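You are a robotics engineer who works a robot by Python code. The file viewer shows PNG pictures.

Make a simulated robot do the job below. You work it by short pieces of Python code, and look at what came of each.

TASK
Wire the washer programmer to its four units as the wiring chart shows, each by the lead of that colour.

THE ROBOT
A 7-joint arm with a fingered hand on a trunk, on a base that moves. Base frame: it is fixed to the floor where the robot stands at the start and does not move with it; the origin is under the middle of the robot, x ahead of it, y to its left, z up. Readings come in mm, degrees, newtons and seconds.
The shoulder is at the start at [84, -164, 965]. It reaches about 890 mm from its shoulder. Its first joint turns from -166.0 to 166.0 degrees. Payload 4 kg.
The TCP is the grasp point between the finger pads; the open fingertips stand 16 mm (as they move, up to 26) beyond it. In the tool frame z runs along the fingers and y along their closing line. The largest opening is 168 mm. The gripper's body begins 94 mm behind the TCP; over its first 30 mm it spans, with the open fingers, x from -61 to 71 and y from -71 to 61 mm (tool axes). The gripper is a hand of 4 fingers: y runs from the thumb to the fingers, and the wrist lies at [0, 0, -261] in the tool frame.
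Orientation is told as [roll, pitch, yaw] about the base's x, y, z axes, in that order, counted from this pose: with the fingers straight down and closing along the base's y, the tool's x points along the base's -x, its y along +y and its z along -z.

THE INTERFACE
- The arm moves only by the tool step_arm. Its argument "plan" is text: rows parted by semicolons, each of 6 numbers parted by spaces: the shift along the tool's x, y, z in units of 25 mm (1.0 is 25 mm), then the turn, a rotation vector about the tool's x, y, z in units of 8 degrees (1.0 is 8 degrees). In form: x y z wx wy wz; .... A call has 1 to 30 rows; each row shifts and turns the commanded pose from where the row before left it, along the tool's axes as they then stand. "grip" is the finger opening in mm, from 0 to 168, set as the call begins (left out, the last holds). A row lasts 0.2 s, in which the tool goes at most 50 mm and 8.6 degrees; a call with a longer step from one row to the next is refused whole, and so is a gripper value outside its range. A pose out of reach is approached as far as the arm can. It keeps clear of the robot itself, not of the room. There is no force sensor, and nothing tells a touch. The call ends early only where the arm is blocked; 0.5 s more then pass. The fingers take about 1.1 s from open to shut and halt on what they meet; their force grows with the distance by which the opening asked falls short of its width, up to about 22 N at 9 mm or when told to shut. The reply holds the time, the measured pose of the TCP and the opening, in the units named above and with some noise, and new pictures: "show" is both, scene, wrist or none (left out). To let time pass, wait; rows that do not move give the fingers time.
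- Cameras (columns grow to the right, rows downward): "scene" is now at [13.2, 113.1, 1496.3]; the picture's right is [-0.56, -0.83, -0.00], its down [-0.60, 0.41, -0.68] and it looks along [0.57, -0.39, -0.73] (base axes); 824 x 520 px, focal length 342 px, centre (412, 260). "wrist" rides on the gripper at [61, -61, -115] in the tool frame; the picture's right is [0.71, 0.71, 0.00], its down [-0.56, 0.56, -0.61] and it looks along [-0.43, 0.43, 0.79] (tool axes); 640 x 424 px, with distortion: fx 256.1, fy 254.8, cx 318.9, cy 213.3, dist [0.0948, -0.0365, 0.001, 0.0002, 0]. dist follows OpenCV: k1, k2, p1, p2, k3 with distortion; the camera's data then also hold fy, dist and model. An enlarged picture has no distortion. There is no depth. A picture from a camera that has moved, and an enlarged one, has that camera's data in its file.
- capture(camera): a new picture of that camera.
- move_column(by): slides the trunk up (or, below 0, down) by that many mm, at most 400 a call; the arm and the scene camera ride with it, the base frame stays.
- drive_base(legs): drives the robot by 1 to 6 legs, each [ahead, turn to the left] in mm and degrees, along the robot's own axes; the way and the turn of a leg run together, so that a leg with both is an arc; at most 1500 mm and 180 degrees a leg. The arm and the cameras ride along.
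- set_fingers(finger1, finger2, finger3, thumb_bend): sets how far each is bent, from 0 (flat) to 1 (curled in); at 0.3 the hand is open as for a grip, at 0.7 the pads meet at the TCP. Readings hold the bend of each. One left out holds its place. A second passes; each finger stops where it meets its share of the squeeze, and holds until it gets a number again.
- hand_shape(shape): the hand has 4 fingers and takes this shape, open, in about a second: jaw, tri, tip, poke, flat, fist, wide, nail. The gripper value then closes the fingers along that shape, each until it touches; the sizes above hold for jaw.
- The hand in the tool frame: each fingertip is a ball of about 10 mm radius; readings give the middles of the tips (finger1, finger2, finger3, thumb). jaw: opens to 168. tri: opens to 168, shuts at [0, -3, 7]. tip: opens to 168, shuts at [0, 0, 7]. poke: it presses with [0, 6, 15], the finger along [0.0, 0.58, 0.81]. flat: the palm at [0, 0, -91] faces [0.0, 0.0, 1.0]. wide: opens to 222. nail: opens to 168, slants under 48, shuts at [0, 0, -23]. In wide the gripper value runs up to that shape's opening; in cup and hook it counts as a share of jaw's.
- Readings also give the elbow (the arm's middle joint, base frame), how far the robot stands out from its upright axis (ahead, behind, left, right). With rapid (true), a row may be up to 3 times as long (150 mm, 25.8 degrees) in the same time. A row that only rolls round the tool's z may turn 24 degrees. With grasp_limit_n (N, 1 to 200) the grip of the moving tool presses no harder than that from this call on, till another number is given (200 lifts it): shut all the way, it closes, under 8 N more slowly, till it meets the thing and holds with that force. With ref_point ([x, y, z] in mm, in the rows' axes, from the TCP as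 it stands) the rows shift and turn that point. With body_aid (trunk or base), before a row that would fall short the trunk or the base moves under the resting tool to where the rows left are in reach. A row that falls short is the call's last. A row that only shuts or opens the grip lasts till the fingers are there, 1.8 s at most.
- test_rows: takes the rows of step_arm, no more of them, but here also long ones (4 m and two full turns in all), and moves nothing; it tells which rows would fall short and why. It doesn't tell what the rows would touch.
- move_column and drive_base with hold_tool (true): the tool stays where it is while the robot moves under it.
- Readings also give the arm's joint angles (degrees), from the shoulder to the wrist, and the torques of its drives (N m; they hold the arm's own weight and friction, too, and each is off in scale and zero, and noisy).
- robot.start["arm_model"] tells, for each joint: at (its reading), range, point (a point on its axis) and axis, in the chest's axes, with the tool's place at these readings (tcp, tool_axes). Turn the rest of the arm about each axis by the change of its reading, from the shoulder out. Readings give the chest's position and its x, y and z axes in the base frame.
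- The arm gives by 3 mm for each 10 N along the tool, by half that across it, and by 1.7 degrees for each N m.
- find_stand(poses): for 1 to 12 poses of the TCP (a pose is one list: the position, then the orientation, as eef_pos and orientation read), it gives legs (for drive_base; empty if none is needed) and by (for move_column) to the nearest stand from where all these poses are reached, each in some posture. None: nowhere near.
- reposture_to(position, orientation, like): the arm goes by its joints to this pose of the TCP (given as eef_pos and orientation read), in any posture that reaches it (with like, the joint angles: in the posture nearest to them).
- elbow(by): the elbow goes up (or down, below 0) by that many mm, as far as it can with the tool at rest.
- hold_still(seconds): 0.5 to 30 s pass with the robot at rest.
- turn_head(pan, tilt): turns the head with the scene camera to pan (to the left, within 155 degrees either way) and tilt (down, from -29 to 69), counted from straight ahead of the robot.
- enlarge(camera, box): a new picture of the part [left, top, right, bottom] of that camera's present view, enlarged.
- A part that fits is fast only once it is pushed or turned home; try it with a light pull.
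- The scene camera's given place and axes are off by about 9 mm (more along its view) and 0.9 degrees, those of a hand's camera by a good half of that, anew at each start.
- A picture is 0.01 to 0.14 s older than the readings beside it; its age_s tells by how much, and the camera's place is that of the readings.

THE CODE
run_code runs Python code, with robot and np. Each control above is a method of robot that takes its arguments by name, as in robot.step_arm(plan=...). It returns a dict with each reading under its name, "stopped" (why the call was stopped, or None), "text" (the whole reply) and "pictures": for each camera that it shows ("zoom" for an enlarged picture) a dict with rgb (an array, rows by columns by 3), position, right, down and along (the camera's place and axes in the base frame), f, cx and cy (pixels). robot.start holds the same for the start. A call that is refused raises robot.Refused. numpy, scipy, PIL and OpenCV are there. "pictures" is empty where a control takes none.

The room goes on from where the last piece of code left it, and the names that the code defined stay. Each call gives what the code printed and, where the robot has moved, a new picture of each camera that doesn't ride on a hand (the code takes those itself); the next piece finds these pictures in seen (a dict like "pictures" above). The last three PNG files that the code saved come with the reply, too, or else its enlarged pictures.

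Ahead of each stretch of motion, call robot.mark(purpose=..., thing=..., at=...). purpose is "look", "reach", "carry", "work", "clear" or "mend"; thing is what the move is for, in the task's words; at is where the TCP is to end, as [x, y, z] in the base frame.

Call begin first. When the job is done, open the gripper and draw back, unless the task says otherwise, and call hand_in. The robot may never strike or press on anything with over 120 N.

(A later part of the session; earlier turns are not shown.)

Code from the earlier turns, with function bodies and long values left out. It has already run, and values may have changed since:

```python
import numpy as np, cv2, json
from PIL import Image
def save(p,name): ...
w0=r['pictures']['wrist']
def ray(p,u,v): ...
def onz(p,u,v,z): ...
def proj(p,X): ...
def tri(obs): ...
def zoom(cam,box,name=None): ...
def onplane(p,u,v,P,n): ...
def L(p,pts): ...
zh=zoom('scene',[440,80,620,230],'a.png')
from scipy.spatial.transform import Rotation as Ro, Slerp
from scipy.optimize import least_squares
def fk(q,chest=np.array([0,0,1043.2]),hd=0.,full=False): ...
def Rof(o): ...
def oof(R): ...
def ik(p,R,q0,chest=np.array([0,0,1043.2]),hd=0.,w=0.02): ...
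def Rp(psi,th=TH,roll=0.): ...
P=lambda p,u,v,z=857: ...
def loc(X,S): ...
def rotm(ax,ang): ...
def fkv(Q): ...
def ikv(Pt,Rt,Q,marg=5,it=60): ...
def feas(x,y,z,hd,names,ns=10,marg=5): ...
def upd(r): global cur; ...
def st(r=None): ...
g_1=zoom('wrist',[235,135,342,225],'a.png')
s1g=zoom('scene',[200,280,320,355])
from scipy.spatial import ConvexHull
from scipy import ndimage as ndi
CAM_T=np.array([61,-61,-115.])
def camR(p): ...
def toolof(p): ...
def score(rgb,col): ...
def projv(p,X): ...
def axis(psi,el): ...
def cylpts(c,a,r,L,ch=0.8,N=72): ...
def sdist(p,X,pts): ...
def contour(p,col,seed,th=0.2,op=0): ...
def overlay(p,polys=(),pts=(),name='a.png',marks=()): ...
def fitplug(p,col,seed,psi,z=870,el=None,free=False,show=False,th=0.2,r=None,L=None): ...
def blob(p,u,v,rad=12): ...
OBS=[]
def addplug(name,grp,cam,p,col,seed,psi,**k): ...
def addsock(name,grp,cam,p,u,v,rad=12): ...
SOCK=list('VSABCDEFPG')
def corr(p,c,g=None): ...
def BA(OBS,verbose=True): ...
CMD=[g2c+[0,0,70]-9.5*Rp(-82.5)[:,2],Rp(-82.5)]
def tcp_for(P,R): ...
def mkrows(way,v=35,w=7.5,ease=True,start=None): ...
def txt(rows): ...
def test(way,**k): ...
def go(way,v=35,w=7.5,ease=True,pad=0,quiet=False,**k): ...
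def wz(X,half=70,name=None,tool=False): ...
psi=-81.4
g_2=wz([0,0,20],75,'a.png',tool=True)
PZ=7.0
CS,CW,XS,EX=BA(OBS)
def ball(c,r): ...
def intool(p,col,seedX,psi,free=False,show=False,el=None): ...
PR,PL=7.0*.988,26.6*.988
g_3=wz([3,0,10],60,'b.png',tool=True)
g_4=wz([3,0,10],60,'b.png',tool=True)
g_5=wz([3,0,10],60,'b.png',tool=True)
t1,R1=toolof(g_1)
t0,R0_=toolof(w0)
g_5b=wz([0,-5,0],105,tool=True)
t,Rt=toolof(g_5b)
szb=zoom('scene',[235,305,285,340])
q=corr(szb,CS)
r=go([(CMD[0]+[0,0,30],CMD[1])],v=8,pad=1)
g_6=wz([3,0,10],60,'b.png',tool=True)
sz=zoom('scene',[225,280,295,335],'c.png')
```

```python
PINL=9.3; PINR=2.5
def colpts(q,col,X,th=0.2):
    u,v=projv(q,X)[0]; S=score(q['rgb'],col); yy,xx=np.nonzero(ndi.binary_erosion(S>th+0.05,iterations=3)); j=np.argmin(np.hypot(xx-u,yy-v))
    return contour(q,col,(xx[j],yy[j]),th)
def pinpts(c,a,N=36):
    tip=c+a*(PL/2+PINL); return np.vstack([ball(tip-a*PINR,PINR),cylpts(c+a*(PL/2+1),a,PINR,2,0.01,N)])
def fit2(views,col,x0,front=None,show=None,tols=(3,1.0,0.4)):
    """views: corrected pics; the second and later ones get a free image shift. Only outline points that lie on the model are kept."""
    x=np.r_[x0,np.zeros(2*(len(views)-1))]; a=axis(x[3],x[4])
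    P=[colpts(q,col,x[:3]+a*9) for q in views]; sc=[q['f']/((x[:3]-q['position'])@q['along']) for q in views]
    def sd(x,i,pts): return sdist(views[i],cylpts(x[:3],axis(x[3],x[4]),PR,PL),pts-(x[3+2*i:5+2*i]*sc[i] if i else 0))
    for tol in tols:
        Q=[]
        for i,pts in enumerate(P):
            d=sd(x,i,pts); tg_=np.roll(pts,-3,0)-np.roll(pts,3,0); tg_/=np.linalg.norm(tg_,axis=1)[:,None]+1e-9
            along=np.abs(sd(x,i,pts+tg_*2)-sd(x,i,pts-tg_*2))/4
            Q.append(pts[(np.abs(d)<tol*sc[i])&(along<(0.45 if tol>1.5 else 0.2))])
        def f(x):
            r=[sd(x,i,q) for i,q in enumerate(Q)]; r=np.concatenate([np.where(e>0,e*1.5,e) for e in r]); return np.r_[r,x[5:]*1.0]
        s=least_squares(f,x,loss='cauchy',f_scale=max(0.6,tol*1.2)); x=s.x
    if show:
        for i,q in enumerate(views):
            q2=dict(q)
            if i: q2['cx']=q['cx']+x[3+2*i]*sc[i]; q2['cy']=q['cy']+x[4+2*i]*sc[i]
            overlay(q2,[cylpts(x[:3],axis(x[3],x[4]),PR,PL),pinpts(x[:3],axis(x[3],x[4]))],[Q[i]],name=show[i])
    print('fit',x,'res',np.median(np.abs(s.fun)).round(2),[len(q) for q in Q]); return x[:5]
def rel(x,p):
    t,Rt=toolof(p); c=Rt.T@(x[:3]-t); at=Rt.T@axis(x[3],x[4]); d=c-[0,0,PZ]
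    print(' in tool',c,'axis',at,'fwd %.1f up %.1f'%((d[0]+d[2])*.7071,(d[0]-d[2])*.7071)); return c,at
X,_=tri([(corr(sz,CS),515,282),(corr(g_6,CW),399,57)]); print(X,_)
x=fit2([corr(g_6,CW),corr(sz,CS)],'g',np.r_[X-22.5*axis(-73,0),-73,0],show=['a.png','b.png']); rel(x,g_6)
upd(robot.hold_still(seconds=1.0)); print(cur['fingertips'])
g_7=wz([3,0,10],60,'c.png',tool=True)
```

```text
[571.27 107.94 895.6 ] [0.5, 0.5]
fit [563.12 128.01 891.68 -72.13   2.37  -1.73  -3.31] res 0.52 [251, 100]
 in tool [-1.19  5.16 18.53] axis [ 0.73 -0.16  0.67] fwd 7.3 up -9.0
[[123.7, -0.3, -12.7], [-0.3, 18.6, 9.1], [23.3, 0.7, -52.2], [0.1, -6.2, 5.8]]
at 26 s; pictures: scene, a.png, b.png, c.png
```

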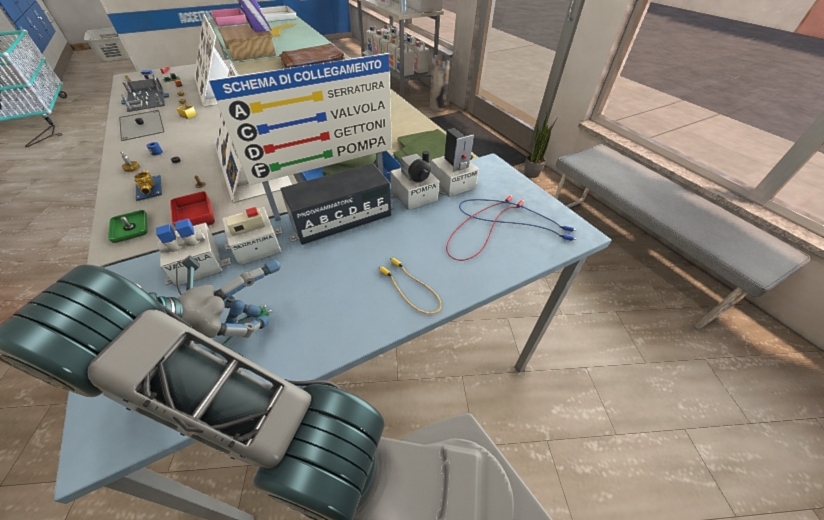

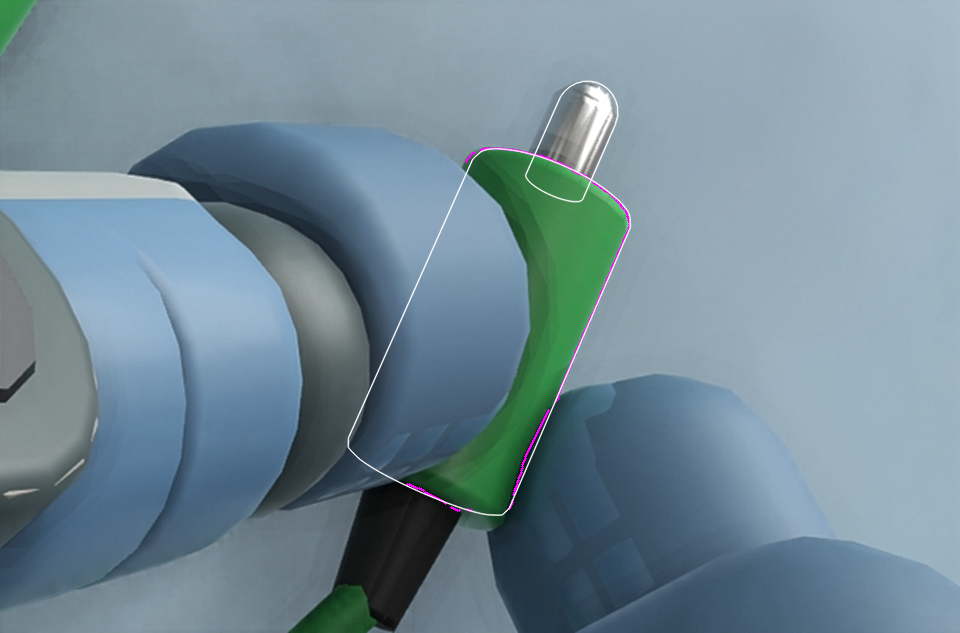

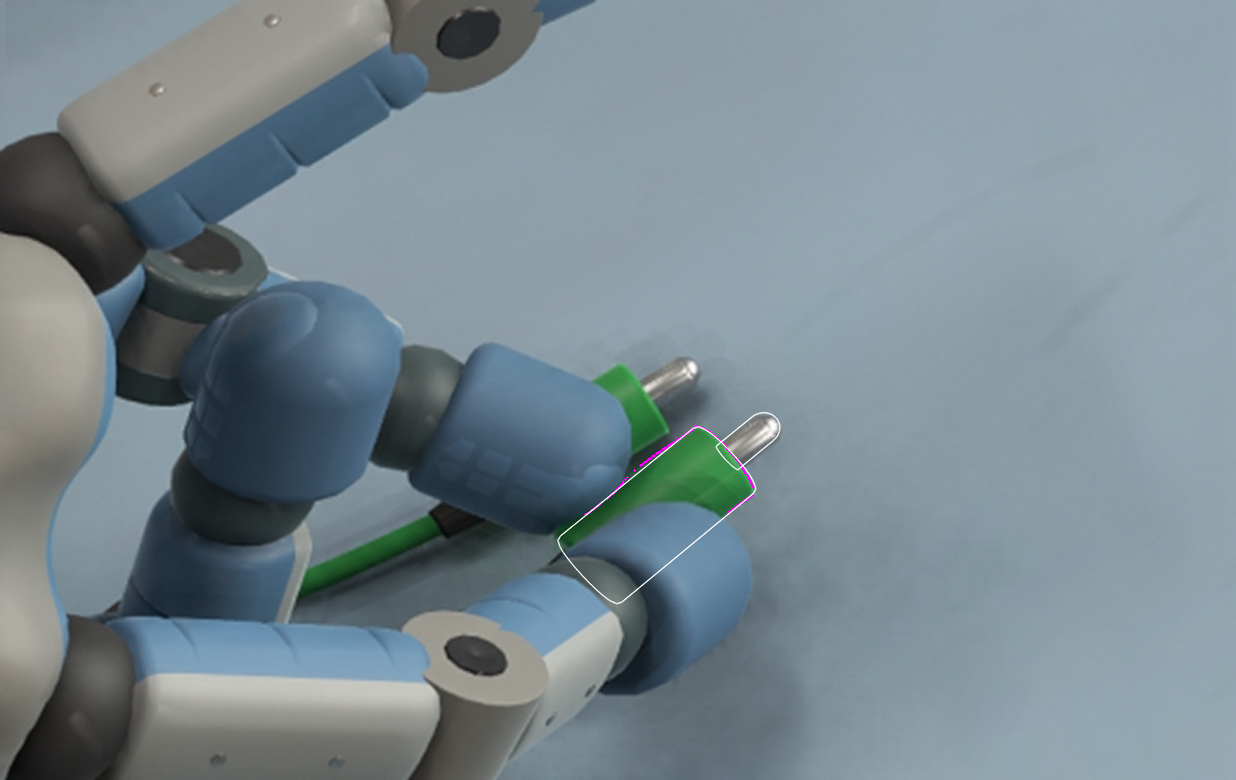

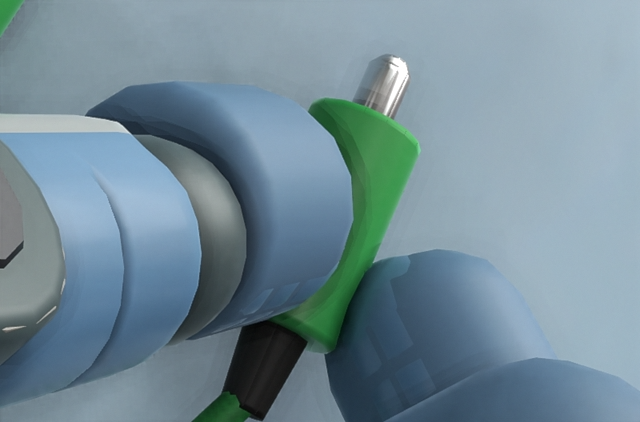

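```python
DIM=np.array([6.9,26.3,0.8,2.4,9.3,4.3,2.8,9.5]) # body r, L, fillet, pin r, pin L, boot r0, r1, boot L
def basis(a):
    u=np.cross([0.01,0.02,1],a);u/=np.linalg.norm(u);return u,np.cross(a,u)
def parts(D):
    r,L,ch,pr,pl_,b0,b1,bl=D; k=np.linspace(0,np.pi/2,6)
    body=[(s*(L/2-ch+ch*np.sin(t)),r-ch+ch*np.cos(t)) for s in(-1,1) for t in k]
    pin=[(L/2,pr)]+[(L/2+pl_-pr+pr*np.sin(t),max(pr*np.cos(t),.01)) for t in np.linspace(0,np.pi/2,9)]
    boot=[(-L/2,b0),(-L/2-bl,b1)]
    return [np.array(body),np.array(pin),np.array(boot)]
TT=np.linspace(0,2*np.pi,96,endpoint=False)
def rev(c,a,pr):
    u,v=basis(a); C=np.outer(np.cos(TT),u)+np.outer(np.sin(TT),v); return (c+pr[:,0,None,None]*a+pr[:,1,None,None]*C[None]).reshape(-1,3)
def samp(im,P): return np.stack([ndi.map_coordinates(im[...,k],[P[...,1]-.5,P[...,0]-.5],order=1,mode='nearest') for k in range(3)],-1)
def edges(q,col,x,D,W,mask=None):
    a=axis(x[3],x[4]); im=ndi.gaussian_filter(q['rgb'].astype(float),(.6,.6,0)); U=[projv(q,rev(x[:3],a,p)) for p in parts(D)]; H=[ConvexHull(u) for u in U]; out=[]
    A0,A1=projv(q,[x[:3],x[:3]+a]); ax=A1-A0; sc=q['f']/((x[:3]-q['position'])@q['along']); hh,ww=im.shape[:2]
    for i in range(3):
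        V=U[i][H[i].vertices]; V=np.vstack([V,V[:1]]); s=np.r_[0,np.cumsum(np.linalg.norm(np.diff(V,axis=0),axis=1))]; ss=np.arange(0,s[-1],2.5)
        P=np.c_[np.interp(ss,s,V[:,0]),np.interp(ss,s,V[:,1])]; E=H[i].equations; N=E[(P@E[:,:2].T+E[:,2]).argmax(1),:2]
        ok=(P[:,0]>8)&(P[:,0]<ww-8)&(P[:,1]>8)&(P[:,1]<hh-8)
        for j in range(3):
            if j!=i: Ej=H[j].equations; ok&=(P@Ej[:,:2].T+Ej[:,2]).max(1)>3
        sa=(P-A0)@ax/(ax@ax); side=(P-A0)@np.array([-ax[1],ax[0]])/np.linalg.norm(ax)/sc   # side>0: right of the axis
        if i==2: ok&=np.abs(N@ax)/np.linalg.norm(ax)<.5
        if mask is not None: ok&=mask(i,sa,side)
        P,N=P[ok],N[ok]
        if not len(P): out.append(np.zeros((0,2))); continue
        T=np.c_[-N[:,1],N[:,0]]; d=np.arange(-W-4,W+4.01,.25); G=P[:,None]+d[None,:,None]*N[:,None]
        pr=sum(samp(im,G+k*T[:,None]) for k in(-1,0,1))/3; g=np.linalg.norm(pr[:,4:]-pr[:,:-4],axis=2); dd=d[2:-2]
        g2=g*(np.abs(dd)<=W); j=g2.argmax(1); res=[]
        for m in range(len(P)):
            k=j[m]; 
            if g2[m,k]<4 or abs(dd[k])>W-.3: continue
            w_=np.clip(g[m]-g[m,k]*.5,0,None)*(np.abs(dd-dd[k])<2); e=(w_*dd).sum()/w_.sum(); pt=P[m]+e*N[m]
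            ci,co=samp(im,np.array([pt-3.5*N[m],pt+3.5*N[m]]))
            if i==0:
                si,so=score(ci[None,None],col)[0,0],score(co[None,None],col)[0,0]
                if si<0.15 or so>si*.6: continue
            if i==2 and not(ci.mean()<55 and co.mean()>ci.mean()+15): continue
            res.append(pt)
        out.append(np.array(res).reshape(-1,2))
    return out
def eres(q,x,D,E):
    a=axis(x[3],x[4]); return np.concatenate([sdist(q,rev(x[:3],a,p),e)*w for p,e,w in zip(parts(D),E,(1,.7,.7)) if len(e)])
def eshow(q,x,E,name):
    a=axis(x[3],x[4]); overlay(q,[rev(x[:3],a,p) for p in parts(DIM)],E,name=name)
V=[(corr(g_1,CW),np.r_[XS['g1']+[1.5,2,-1],-81.5,0]),(corr(g_1,CW),np.r_[XS['g2']+[1.5,2,-1],-81.3,0]),(corr(g_2,CW),np.r_[XS['g2']+[1.5,2,-1],-81.3,0]),(corr(g_3,CW),np.array([567.8,132.1,869.3,-81.3,0])),(corr(g_4,CW),np.array([568.2,132.3,870.1,-81.2,0]))]
V=[(q,fitplug(q,'g',projv(q,x[:3])[0],-81.3,z=869.5)[0]) for q,x in V]
for W in (8,4,2.5):
    E=[edges(q,'g',x,DIM,W) for q,x in V]
    def f(y):
        return np.concatenate([eres(q,y[8+5*i:13+5*i],y[:8],E[i]) for i,(q,_) in enumerate(V)]+[[(y[10]-869.6)*30,(y[15]-869.6)*30]]+[y[12::5]*3])
    s=least_squares(f,np.r_[DIM,np.concatenate([x for _,x in V])],loss='cauchy',f_scale=W/8); DIM=s.x[:8]; V=[(q,s.x[8+5*i:13+5*i]) for i,(q,_) in enumerate(V)]
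print(DIM,np.median(np.abs(s.fun)))
for q,x in V: print(x)
eshow(V[3][0],V[3][1],E[3],'a.png')
```

```text
[ 6.95 26.56  1.05  2.1   9.37  4.1   0.   33.61] 0.10020509764329688
[606.85 137.37 869.6  -81.55  -0.04]
[568.56 131.6  869.6  -81.25  -0.02]
[567.24 131.68 869.57 -81.08   0.01]
[568.07 132.44 869.58 -81.36  -0.23]
[568.5  132.69 870.45 -81.24  -0.08]
at 26 s; pictures: a.png
```

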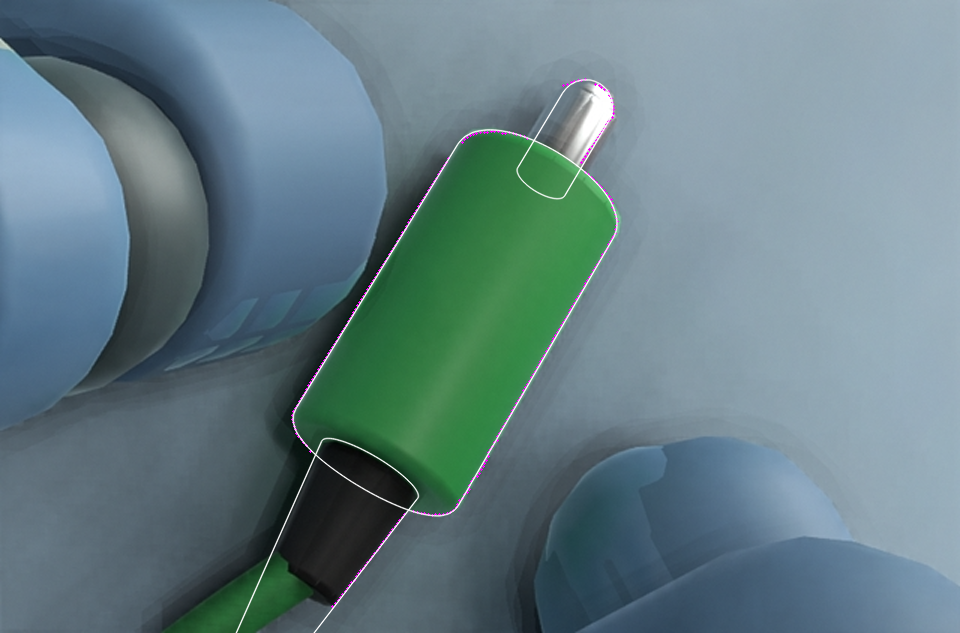

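```python
DIM=np.array([6.95,26.56,1.05,2.35,9.4,4.1,2.94,9.5])
def mk_mask(lft_s=8,rgt_s=0,rear=False):
    def m(i,sa,side):
        if i==0: return np.where(side<0,sa>lft_s,sa>rgt_s)
        if i==1: return sa>DIM[1]/2+DIM[4]-2.2
        return np.ones(len(sa),bool)
    return m
def efit(qs,col,x0,masks=None,show=None,Ws=(10,5,3,2.5),elp=None,shift=3.0):
    x=np.r_[x0[:5],np.zeros(2*(len(qs)-1))]; masks=masks or [None]*len(qs)
    def sh(i,x):
        q=dict(qs[i])
        if i: sc=q['f']/((x[:3]-q['position'])@q['along']); q['cx']=q['cx']+x[3+2*i]*sc; q['cy']=q['cy']+x[4+2*i]*sc
        return q
    for W in Ws:
        E=[edges(sh(i,x),col,x,DIM,W,masks[i]) for i in range(len(qs))]
        f=lambda y: np.concatenate([eres(sh(i,y),y,DIM,E[i]) for i in range(len(qs))]+[y[5:]/shift]+([[(y[4]-elp[0])/elp[1]]] if elp else []))
        s=least_squares(f,x,loss='cauchy',f_scale=max(W/6,.4)); x=s.x
    sd=np.sqrt(np.diag(np.linalg.pinv(s.jac.T@s.jac)))*.5
    if show:
        for i,nm in enumerate(show): eshow(sh(i,x),x,E[i],nm)
    print('efit',x,'sd',sd[:5],'res',np.median(np.abs(s.fun)).round(2),[[len(e) for e in Ei] for Ei in E]); return x[:5]
x0=np.r_[X-22.5*axis(-72.5,0),-72.5,0]
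x=efit([corr(g_6,CW)],'g',x0,[mk_mask()],show=['a.png']); rel(x,g_6)
x=efit([corr(g_6,CW),corr(sz,CS)],'g',x0,[mk_mask(),mk_mask(-5,8)],show=['b.png','c.png']); rel(x,g_6)
x5=efit([corr(g_5,CW)],'g',np.r_[np.array([568.07,109.72,868.63])-22.5*axis(-73,0),-73,0],[mk_mask()]); rel(x5,g_5)
rel(V[4][1],g_4);
```

```text
efit [563.64 128.84 892.77 -74.39  -0.99] sd [0.1  0.13 0.24 0.17 0.31] res 0.16 [[71, 13, 54]]
 in tool [-0.96  4.52 17.23] axis [ 0.69 -0.12  0.71] fwd 6.6 up -7.9
efit [563.65 128.88 892.81 -74.26  -0.77  -1.13  -2.83] sd [0.1  0.12 0.22 0.15 0.27] res 0.22 [[74, 13, 56], [50, 8, 0]]
 in tool [-0.95  4.5  17.17] axis [ 0.69 -0.13  0.71] fwd 6.5 up -7.9
efit [562.28 132.34 868.39 -75.2   -0.42] sd [0.18 0.23 0.38 0.22 0.31] res 0.2 [[83, 20, 0]]
 in tool [ 0.55  4.28 12.99] axis [ 0.69 -0.11  0.71] fwd 4.6 up -3.8
 in tool [ 1.92 -0.98 10.4 ] axis [ 0.7  -0.01  0.71] fwd 3.8 up -1.0
at 26 s; pictures: a.png, b.png, c.png
```

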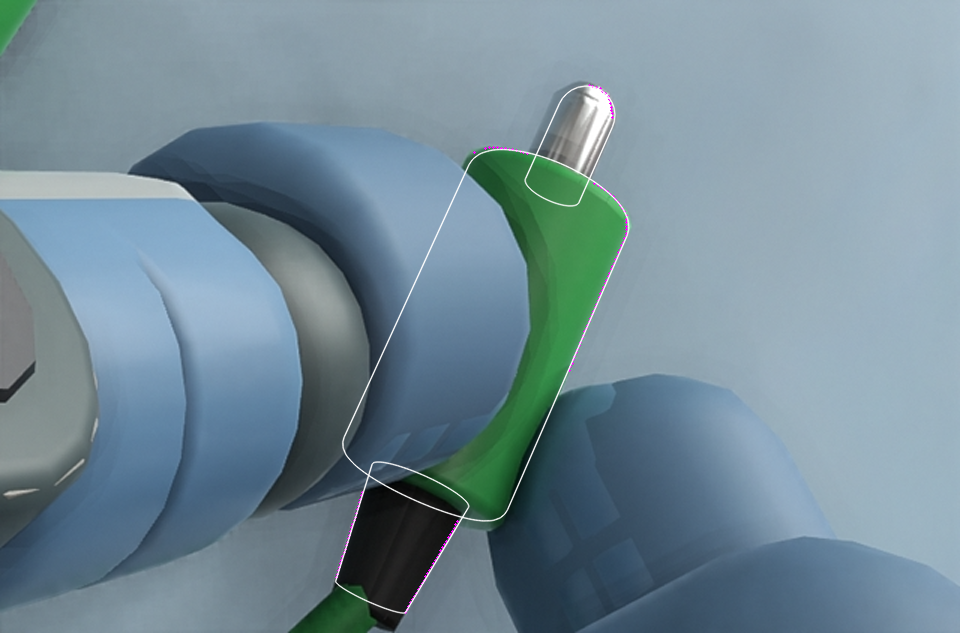

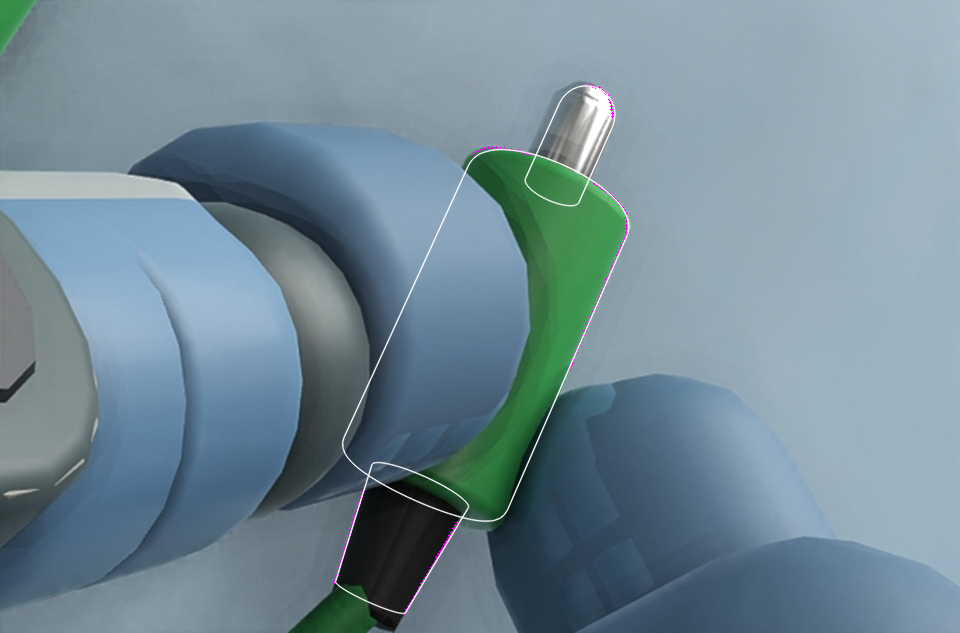

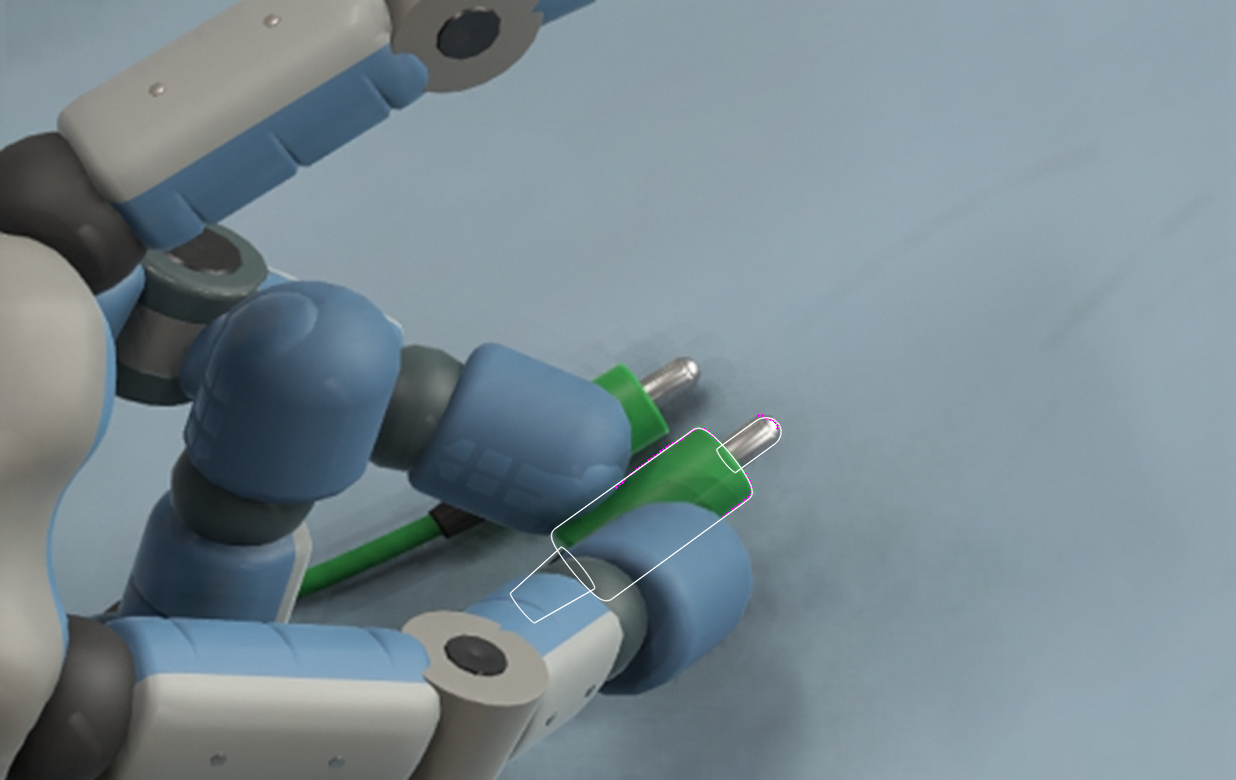

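```python
def edges(q,col,x,D,W,mask=None):
    a=axis(x[3],x[4]); im=ndi.gaussian_filter(q['rgb'].astype(float),(.6,.6,0)); U=[projv(q,rev(x[:3],a,p)) for p in parts(D)]; H=[ConvexHull(u) for u in U]; out=[]
    A0,A1=projv(q,[x[:3],x[:3]+a]); ax=A1-A0; sc=q['f']/((x[:3]-q['position'])@q['along']); hh,ww=im.shape[:2]
    SC=score(q['rgb'],col)
    for i in range(3):
        V=U[i][H[i].vertices]; V=np.vstack([V,V[:1]]); s=np.r_[0,np.cumsum(np.linalg.norm(np.diff(V,axis=0),axis=1))]; ss=np.arange(0,s[-1],1.5)
        P=np.c_[np.interp(ss,s,V[:,0]),np.interp(ss,s,V[:,1])]; E=H[i].equations; N=E[(P@E[:,:2].T+E[:,2]).argmax(1),:2]
        ok=(P[:,0]>8)&(P[:,0]<ww-8)&(P[:,1]>8)&(P[:,1]<hh-8)
        for j in range(3):
            if j!=i: Ej=H[j].equations; ok&=(P@Ej[:,:2].T+Ej[:,2]).max(1)>3
        sa=(P-A0)@ax/(ax@ax); side=(P-A0)@np.array([-ax[1],ax[0]])/np.linalg.norm(ax)/sc
        if mask is not None: ok&=mask(i,sa,side)
        P,N=P[ok],N[ok]
        if not len(P): out.append(np.zeros((0,2))); continue
        T=np.c_[-N[:,1],N[:,0]]; d=np.arange(-W-4,W+4.01,.25); G=P[:,None]+d[None,:,None]*N[:,None]
        pr=sum(samp(im,G+k*T[:,None]) for k in(-1,0,1))/3; df=pr[:,4:]-pr[:,:-4]; dd=d[2:-2]
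        if i==0:
            cv={'g':[-.5,1,-.5],'y':[.5,.5,-1],'r':[1,-.5,-.5],'b':[-.5,-.5,1]}[col]; g=np.clip(-(df@np.array(cv)),0,None)*.8+np.linalg.norm(df,axis=2)*.4
        elif i==2: g=np.clip(df.mean(2),0,None)*1.7
        else: g=np.linalg.norm(df,axis=2)
        g2=g*(np.abs(dd)<=W); j=g2.argmax(1); res=[]
        for m in range(len(P)):
            k=j[m]
            if g2[m,k]<3 or abs(dd[k])>W-.3: continue
            w_=np.clip(g[m]-g[m,k]*.5,0,None)*(np.abs(dd-dd[k])<2); e=(w_*dd).sum()/w_.sum(); pt=P[m]+e*N[m]
            io=np.array([pt-3.5*N[m],pt+3.5*N[m]]); ci,co=samp(im,io); si,so=ndi.map_coordinates(SC,[io[:,1]-.5,io[:,0]-.5],order=1,mode='nearest')
            if i==0 and (si<0.15 or so>si*.7): continue
            if i==2 and not(ci.mean()<55 and co.mean()>ci.mean()+10 and si<.15): continue
            res.append(pt)
        out.append(np.array(res).reshape(-1,2))
    return out
tipm=mk_mask(-99,-99)
DIM[7]=10
for W in (6,4,2.5):
    E=[edges(q,'g',x,DIM,W,tipm) for q,x in V]
    def f(y):
        return np.concatenate([eres(q,y[8+5*i:13+5*i],y[:8],E[i]) for i,(q,_) in enumerate(V)]+[[(y[10]-869.6)*60,(y[15]-869.6)*60,(y[3]-2.35)*100]]+[y[12::5]*3])
    s=least_squares(f,np.r_[DIM,np.concatenate([x for _,x in V])],loss='cauchy',f_scale=W/6); DIM=s.x[:8]; V=[(q,s.x[8+5*i:13+5*i]) for i,(q,_) in enumerate(V)]
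print(DIM,[x for _,x in V])
eshow(V[3][0],V[3][1],E[3],'b.png')
for g in (g_3,g_4): efit([corr(g,CW)],'g',V[3][1]+[0,0,1,1,2],[mk_mask()])
for g in (g_6,g_7):
    x=efit([corr(g,CW)],'g',np.r_[X-22.5*axis(-72.5,3),-72.5,3],[mk_mask()],show=['a.png'],Ws=(6,4,3,2.5)); rel(x,g)
```

```text
[ 6.99 26.38  0.84  2.35  9.72  4.04  2.78 10.24] [array([606.78, 137.3 , 869.6 , -81.97,  -2.32]), array([568.51, 131.55, 869.6 , -82.18,  -2.31]), array([567.23, 131.67, 869.71, -82.04,  -2.36]), array([568.14, 132.56, 869.9 , -82.41,  -2.57]), array([568.56, 132.79, 870.73, -82.37,  -2.57])]
efit [567.04 131.08 867.44 -82.01  -1.97] sd [0.07 0.08 0.16 0.15 0.29] res 0.25 [[153, 32, 73]]
efit [567.41 131.26 868.2  -81.88  -1.8 ] sd [0.07 0.08 0.15 0.13 0.26] res 0.19 [[154, 33, 75]]
efit [564.32 129.74 894.29 -72.32   2.35] sd [0.05 0.07 0.12 0.22 0.39] res 0.12 [[133, 5, 99]]
 in tool [-0.44  3.71 15.6 ] axis [ 0.73 -0.16  0.67] fwd 5.8 up -6.4
efit [564.26 129.73 894.05 -72.58   2.01] sd [0.05 0.06 0.11 0.23 0.41] res 0.13 [[134, 11, 106]]
 in tool [-0.43  3.71 15.61] axis [ 0.72 -0.15  0.67] fwd 5.8 up -6.4
at 26 s; pictures: b.png, a.png
```

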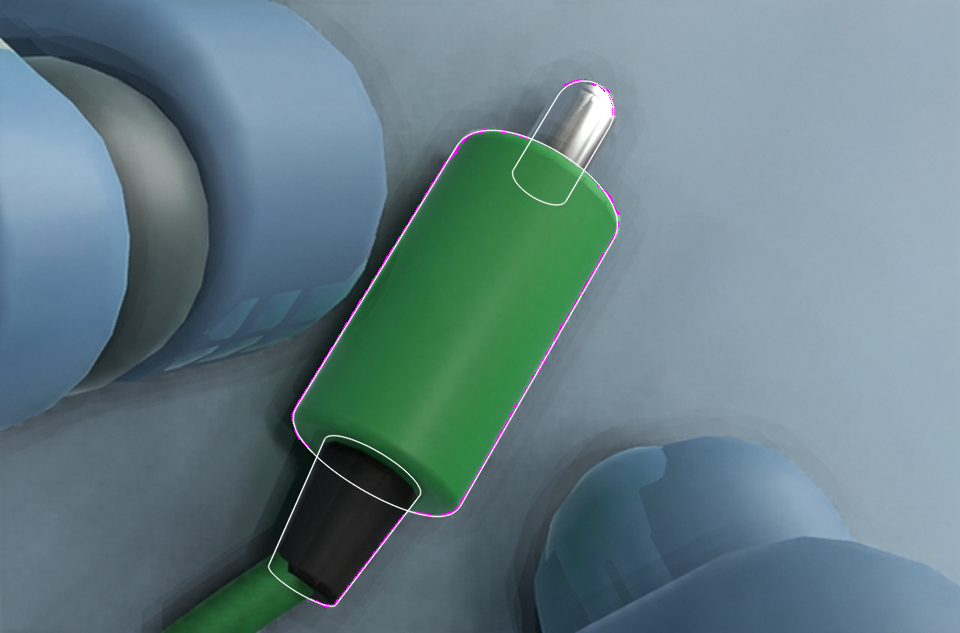

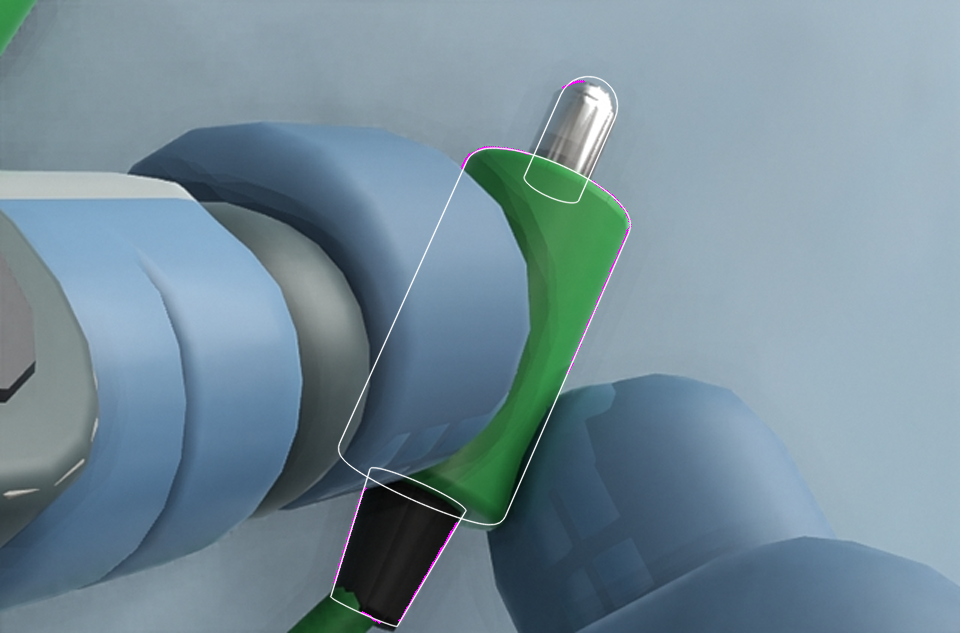

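```python
V=[(q,np.r_[x[:3],x[3]+.9,0]) for q,x in V]; DIM=np.array([6.95,26.56,1.0,2.35,9.3,4.1,2.85,10.2])
for W in (4,2.5):
    E=[edges(q,'g',x,DIM,W,tipm) for q,x in V]
    def f(y):
        z=y.copy(); z[12::5]=0; z[10]=z[15]=869.6; z[3]=2.35
        return np.concatenate([eres(q,z[8+5*i:13+5*i],z[:8],E[i]) for i,(q,_) in enumerate(V)]+[y-z])
    s=least_squares(f,np.r_[DIM,np.concatenate([x for _,x in V])],loss='cauchy',f_scale=W/6); DIM=s.x[:8]; V=[(q,s.x[8+5*i:13+5*i]) for i,(q,_) in enumerate(V)]
print(DIM,[x for _,x in V])
for g in (g_3,g_4): efit([corr(g,CW)],'g',V[3][1]+[0,0,1,1,2],[mk_mask()],Ws=(6,4,3,2.5))
x=efit([corr(g_6,CW)],'g',np.r_[X-22.5*axis(-72.5,3),-72.5,3],[mk_mask()],Ws=(6,4,3,2.5)); c_t,a_t=rel(x,g_6)
TIPL=DIM[1]/2+DIM[4]; tip_t=c_t+TIPL*a_t; t,Rt=toolof(g_6); print(tip_t,Rt.T@(X-t))
nA=-5.9; n=axis(nA,0); lft=np.array([-n[1],n[0],0])
def pose_for(tip,head,roll,el=0,a_t_=None,tip_t_=None):
    at=a_t if a_t_ is None else a_t_; tt=tip_t if tip_t_ is None else tip_t_
    a=axis(head,el); r_w=np.cross(a,[0,0,1]); r_w/=np.linalg.norm(r_w); r_w=Ro.from_rotvec(a*np.radians(roll)).apply(r_w)
    r_t=np.array([0,1.,0])-at[1]*at; r_t/=np.linalg.norm(r_t)
    R=np.c_[a,r_w,np.cross(a,r_w)]@np.c_[at,r_t,np.cross(at,r_t)].T
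    return np.array(tip,float)-R@tt,R
SK={k:XS[k]+[0,0,-1] for k in SOCK}
way=[pose_for([600,50,935],-65,0),pose_for([645,-80,950],-45,0),pose_for([660,-250,950],-22,-20),pose_for(SK['P']-52*n+[0,40,15],-8,-38),pose_for(SK['P']-45*n,nA,-40)]
test(way,v=45); test(way+[pose_for(SK['P']+10*n,nA,-40)],v=45)
p,R=pose_for(SK['P']+9.5*n,nA,-40); print(p, 'front tip',loc(p+R@[124,0,-13],SK['P']),'knuckle',loc(p+R@[89,0,-54],SK['P']),'cam',loc(p+R@CAM_T,SK['P']))
```

```text
[ 7.   26.61  1.15  2.35  9.13  4.02  2.8   9.98] [array([606.79, 137.31, 869.6 , -81.49,   0.  ]), array([568.51, 131.55, 869.6 , -81.22,   0.  ]), array([567.27, 131.71, 869.8 , -81.05,  -0.  ]), array([568.1 , 132.53, 869.81, -81.18,   0.  ]), array([568.51, 132.77, 870.63, -81.13,   0.  ])]
efit [567.95 132.36 869.48 -81.06   0.17] sd [0.06 0.08 0.14 0.11 0.2 ] res 0.16 [[158, 33, 63]]
efit [568.37 132.6  870.31 -81.02   0.17] sd [0.06 0.08 0.14 0.11 0.21] res 0.23 [[159, 34, 63]]
efit [564.44 129.89 894.55 -72.09   2.66] sd [0.07 0.09 0.16 0.21 0.38] res 0.18 [[133, 24, 98]]
 in tool [-0.35  3.57 15.32] axis [ 0.73 -0.16  0.66] fwd 5.6 up -6.1
[16.03 -0.08 30.2 ] [16.47  0.07 30.62]
14 rows: every row is in reach
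fingertips at the last pose, as now bent (base frame): [[735.0, -366.0, 988.0], [650.0, -426.0, 916.0], [636.0, -368.0, 948.0], [654.0, -406.0, 902.0]]
16 rows: every row is in reach
fingertips at the last pose, as now bent (base frame): [[790.0, -371.0, 988.0], [704.0, -432.0, 916.0], [690.0, -373.0, 948.0], [708.0, -411.0, 902.0]]
[ 702.89 -411.94  908.37] front tip [59.7  60.81 85.47] knuckle [ 6.94 71.86 85.11] cam [-44.05 142.59  60.14]
at 26 s; pictures: scene
```

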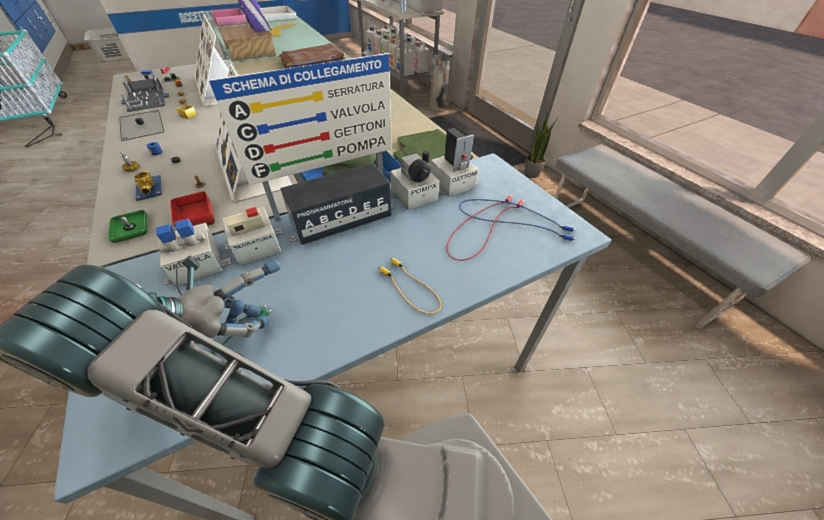

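```python
robot.mark(purpose='carry',thing='green lead, first plug to POMPA',at=[float(v) for v in way[-1][0]])
r=go(way,v=35,w=6,pad=1)
w=robot.capture(camera='wrist')['pictures']['wrist']; save(w,'b.png'); print(toolof(w)[0]-CMD[0])
p_1=wz(SK['P'],60,'a.png'); print(projv(corr(p_1,CW),SK['P']))
g_8=wz([3,0,12],60,'c.png',tool=True)
```

```text
t 30.4 err [ 1.92 -0.66  2.53] [-0.05  0.22 -0.13] q [17.6, 14.2, 36.6, 118.9, 15.1, -33.8, 58.7] 
 bend [0.05, 0.65, 1.0, 0.7] tips [-0.1, 18.3, 8.4] [0.1, -6.2, 5.8] chest z 1094.8
[ 1.02 -1.93  1.58]
[[321.3 212. ]]
at 30 s; pictures: scene, b.png, a.png, c.png
```

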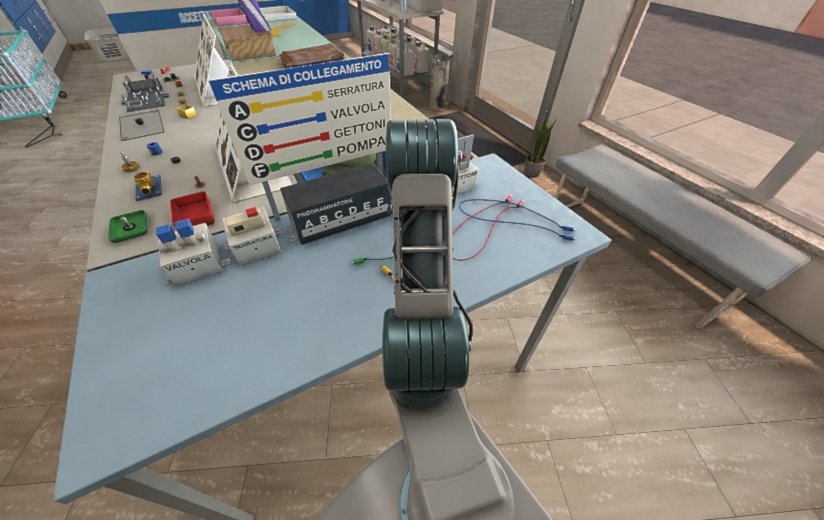

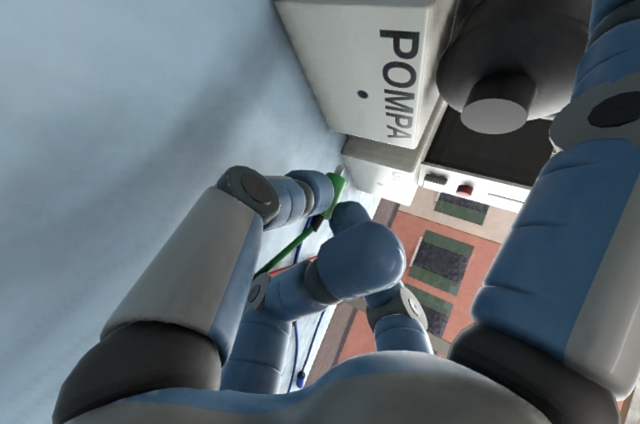

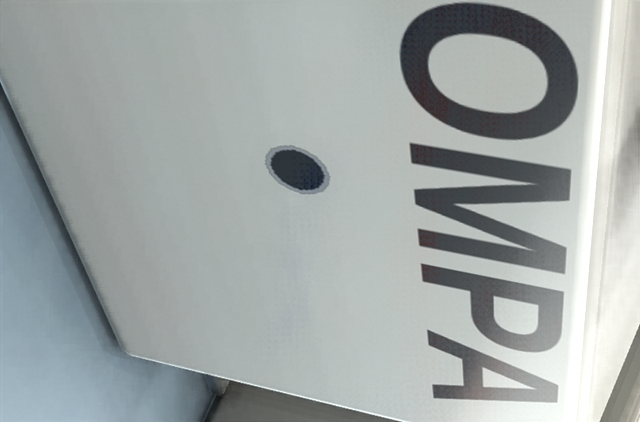

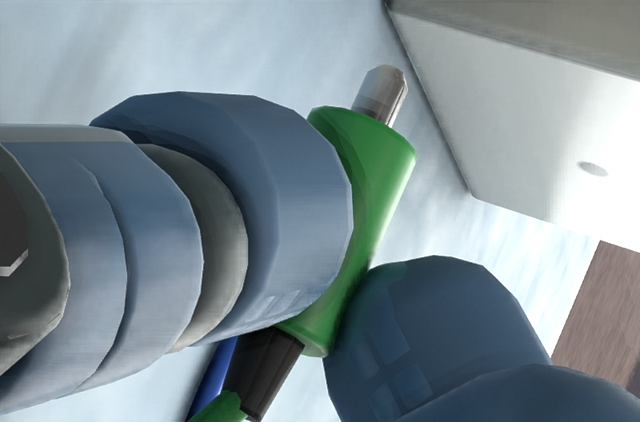

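```python
print(addsock('P','w3','wrist',p_1,297,169,45), addsock('G','w3','wrist',g_8,592,168,22))
CS,CWb,XS,EX=BA(OBS)
def facetex(q,S,hd,lat,upv,el=0):
    nn=axis(hd,el); l=np.array([-nn[1],nn[0],0]); l/=np.linalg.norm(l); u=np.cross(nn,l)
    G=S+lat[None,:,None]*l+upv[:,None,None]*u; U=projv(q,G.reshape(-1,3)).reshape(len(upv),len(lat),2)
    g=q.setdefault('_g',ndi.gaussian_filter(q['rgb'].astype(float).mean(2),.7)) if '_g' not in q else q['_g']
    ok=(U[...,0]>2)&(U[...,0]<g.shape[1]-2)&(U[...,1]>2)&(U[...,1]<g.shape[0]-2)
    return ndi.map_coordinates(g,[U[...,1]-.5,U[...,0]-.5],order=1,mode='nearest'),ok
def normtex(T,dark=True):
    lo=ndi.gaussian_filter(ndi.minimum_filter(T,71),12); hi=ndi.gaussian_filter(ndi.maximum_filter(ndi.gaussian_filter(T,3),71),12)
    return np.clip(((T-lo)/(hi-lo+1e-6)-.2)/.6,0,1)
def sockpx(p,u,v,rad): return blob(p,u,v,rad)
def regface(qw,S0,refs,lat,upv,name=None,valid=None):
    """refs: (scene pic corrected, socket point on that pic's own ray)"""
    Ts=np.mean([normtex(facetex(q,S,nA,lat,upv)[0]) for q,S in refs],0); x=np.zeros(5)
    for bl in (8,4,2):
        ok=facetex(qw,S0+x[:3],nA+x[3],lat,upv,x[4])[1]; ok=ndi.binary_erosion(ok,iterations=10,border_value=1)
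        if valid is not None: ok&=valid
        A=ndi.gaussian_filter(Ts,bl)
        f=lambda x: np.r_[((ndi.gaussian_filter(normtex(facetex(qw,S0+x[:3],nA+x[3],lat,upv,x[4])[0]),bl+.5)-A)[::3,::3][ok[::3,::3]])*2.5,x[3:]/0.2]
        s=least_squares(f,x,diff_step=None,x_scale=1,jac=lambda x:np.array([(f(x+e*.05)-f(x-e*.05))/.1 for e in np.eye(5)]).T,loss='soft_l1',f_scale=.5); x=s.x
    if name: Image.fromarray((np.vstack([Ts[::-1,::-1],normtex(facetex(qw,S0+x[:3],nA+x[3],lat,upv,x[4])[0])[::-1,::-1]])*255).astype(np.uint8)).save(name)
    print('face',S0+x[:3],x,'cost',round(s.cost,1)); return S0+x[:3]
def refs_for(k):
    out=[]
    for name,g,cam,p,u,v,d in OBS:
        if name==k and cam=='scene': q=corr(p,CS); out.append((q,onplane(q,u,v,XS[k],n)))
    return out
p_2=wz(SK['P']+[0,0,12],105,'b.png'); qw=corr(p_2,CW)
o,d=ray(corr(p_1,CW),*OBS[-2][4:6]); S0=o+d*((SK['P']-o)@d); print(S0)
lat=np.arange(-46,46,.25);upv=np.arange(-8,35,.25)
SPw=regface(qw,S0,refs_for('P'),lat,upv,'a.png')
for rf in refs_for('P'): regface(qw,S0,[rf],lat,upv)
t,Rt=toolof(g_8); aw=Rt@a_t
x=efit([corr(g_8,CW)],'g',np.r_[t+Rt@c_t,np.degrees(np.arctan2(aw[1],aw[0])),np.degrees(np.arcsin(aw[2]))],[mk_mask()],Ws=(8,4,3,2.5),show=['c.png']); c2,a2=rel(x,g_8); print(c2+TIPL*a2,tip_t)
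```

```text
(np.float64(297.52326514120807), np.float64(169.99430917536748)) (np.float64(588.2098289845742), np.float64(167.17393366924802))
scene [ 0.37 -4.   21.06  0.18  0.43 -0.52] 
wrist [-1.4   2.43 -1.08  0.09  0.09 -0.06] [1.86 1.88 2.17 0.12 0.16 0.18] 
scale 0.9838 zplug 870.3 2.9 zsock 902.2 cost 9.007790150963727
A [760.8  -68.16 902.16] [2.21 1.51 3.03]
B [ 756.58 -110.19  902.16] [2.16 1.58 3.03]
C [ 752.4  -152.2   902.16] [2.13 1.65 3.03]
D [ 748.18 -194.22  902.16] [2.1  1.73 3.03]
E [ 743.96 -236.21  902.16] [2.08 1.83 3.03]
F [ 739.78 -278.22  902.16] [2.07 1.93 3.03]
G [ 709.8  -572.7   902.07] [1.77 2.87 3.  ]
P [ 725.59 -423.3   902.2 ] [2.11 2.36 3.04]
S [775.18  77.06 902.2 ] [2.33 1.37 3.02]
V [790.3  227.29 902.17] [2.63 1.51 3.02]
g1 [603.05 136.68 870.27] [1.59 1.37 2.93]
g2 [564.82 130.68 870.27] [1.52 1.37 2.9 ]
y1 [ 547.51 -174.05  870.31] [1.52 1.49 2.92]
y2 [ 558.12 -214.89  870.3 ] [1.54 1.52 2.93]
[('g1', 'w0', array([-0.1, -0.2]), np.float64(1.009)), ('g2', 'w0', array([ 0.1, -0.4]), np.float64(1.001)), ('y1', 'w0', array([ 0.5, -0. ]), np.float64(1.005)), ('y2', 'w0', array([-0.1, -0.1]), np.float64(0.996)), ('g1', 'w1', array([0. , 0.2]), np.float64(1.002)), ('g2', 'w1', array([0.2, 0.2]), np.float64(0.999)), ('g2', 'w2', array([-0.2, -0.2]), np.float64(0.999))]
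[ 726.7  -422.4   899.22]
face [ 725.13 -419.54  900.44] [-1.57  2.86  1.22 -0.34 -0.1 ] cost 116.1
face [ 725.15 -419.63  900.42] [-1.55  2.77  1.2  -0.36 -0.19] cost 120.5
face [ 725.14 -419.55  900.44] [-1.57  2.85  1.21 -0.37 -0.11] cost 127.5
efit [ 659.08 -425.93  901.65   -7.18   -0.37] sd [0.05 0.22 0.08 0.27 0.13] res 0.17 [[121, 35, 49]]
 in tool [-2.36  5.48 20.81] axis [ 0.72 -0.15  0.68] fwd 8.1 up -11.4
[13.84  2.19 35.98] [16.03 -0.08 30.2 ]
at 30 s; pictures: b.png, a.png, c.png
```

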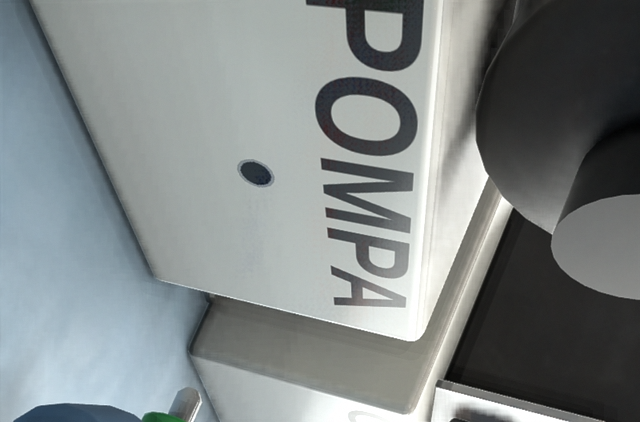

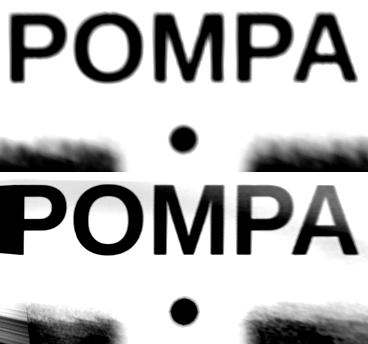

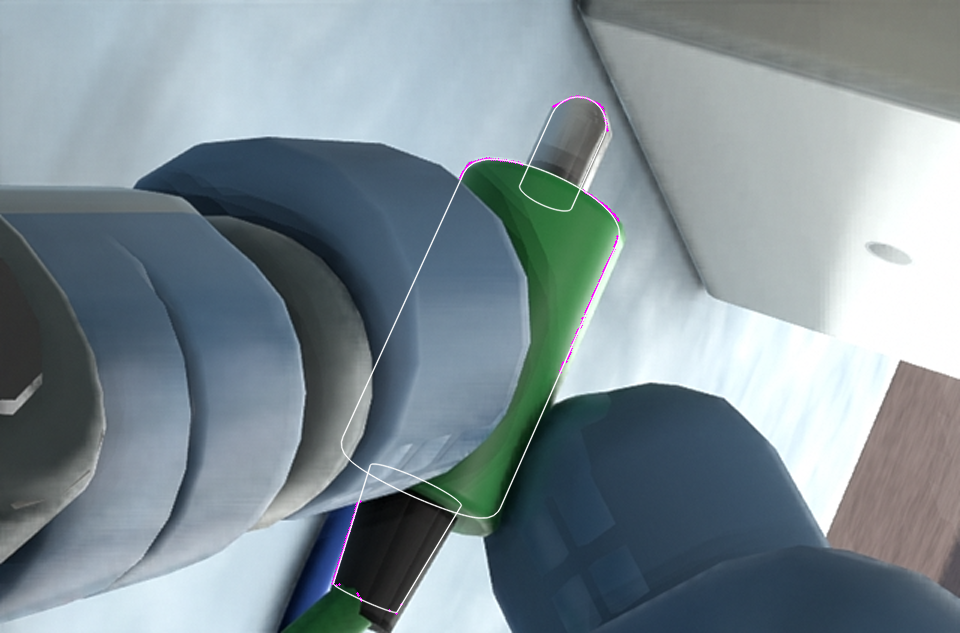

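```python
def align(p,ref):
    s=ref['f']/p['f']; M=np.array([[s,0,ref['cx']-.5-s*(p['cx']-.5)],[0,s,ref['cy']-.5-s*(p['cy']-.5)]]); return cv2.warpAffine(np.ascontiguousarray(p['rgb']).astype(np.uint8),M,(640,422),flags=cv2.INTER_CUBIC)
def compare(ref,p,name,box=(200,30,460,422)):
    A=np.ascontiguousarray(ref['rgb']).astype(np.uint8);B=align(p,ref); x0,y0,x1,y1=box
    A=cv2.resize(A[y0:y1,x0:x1],None,fx=2.5,fy=2.5,interpolation=cv2.INTER_CUBIC);B=cv2.resize(B[y0:y1,x0:x1],None,fx=2.5,fy=2.5,interpolation=cv2.INTER_CUBIC)
    e=cv2.Canny(cv2.GaussianBlur(A,(0,0),1.5),15,35)>0; C=B.copy(); C[e]=(255,0,255)
    Image.fromarray(np.hstack([B,C])).save(name)
compare(g_6,g_8,'a.png')
sz=zoom('scene',[330,235,410,290],'b.png')
```

```text
at 30 s; pictures: a.png, b.png
```

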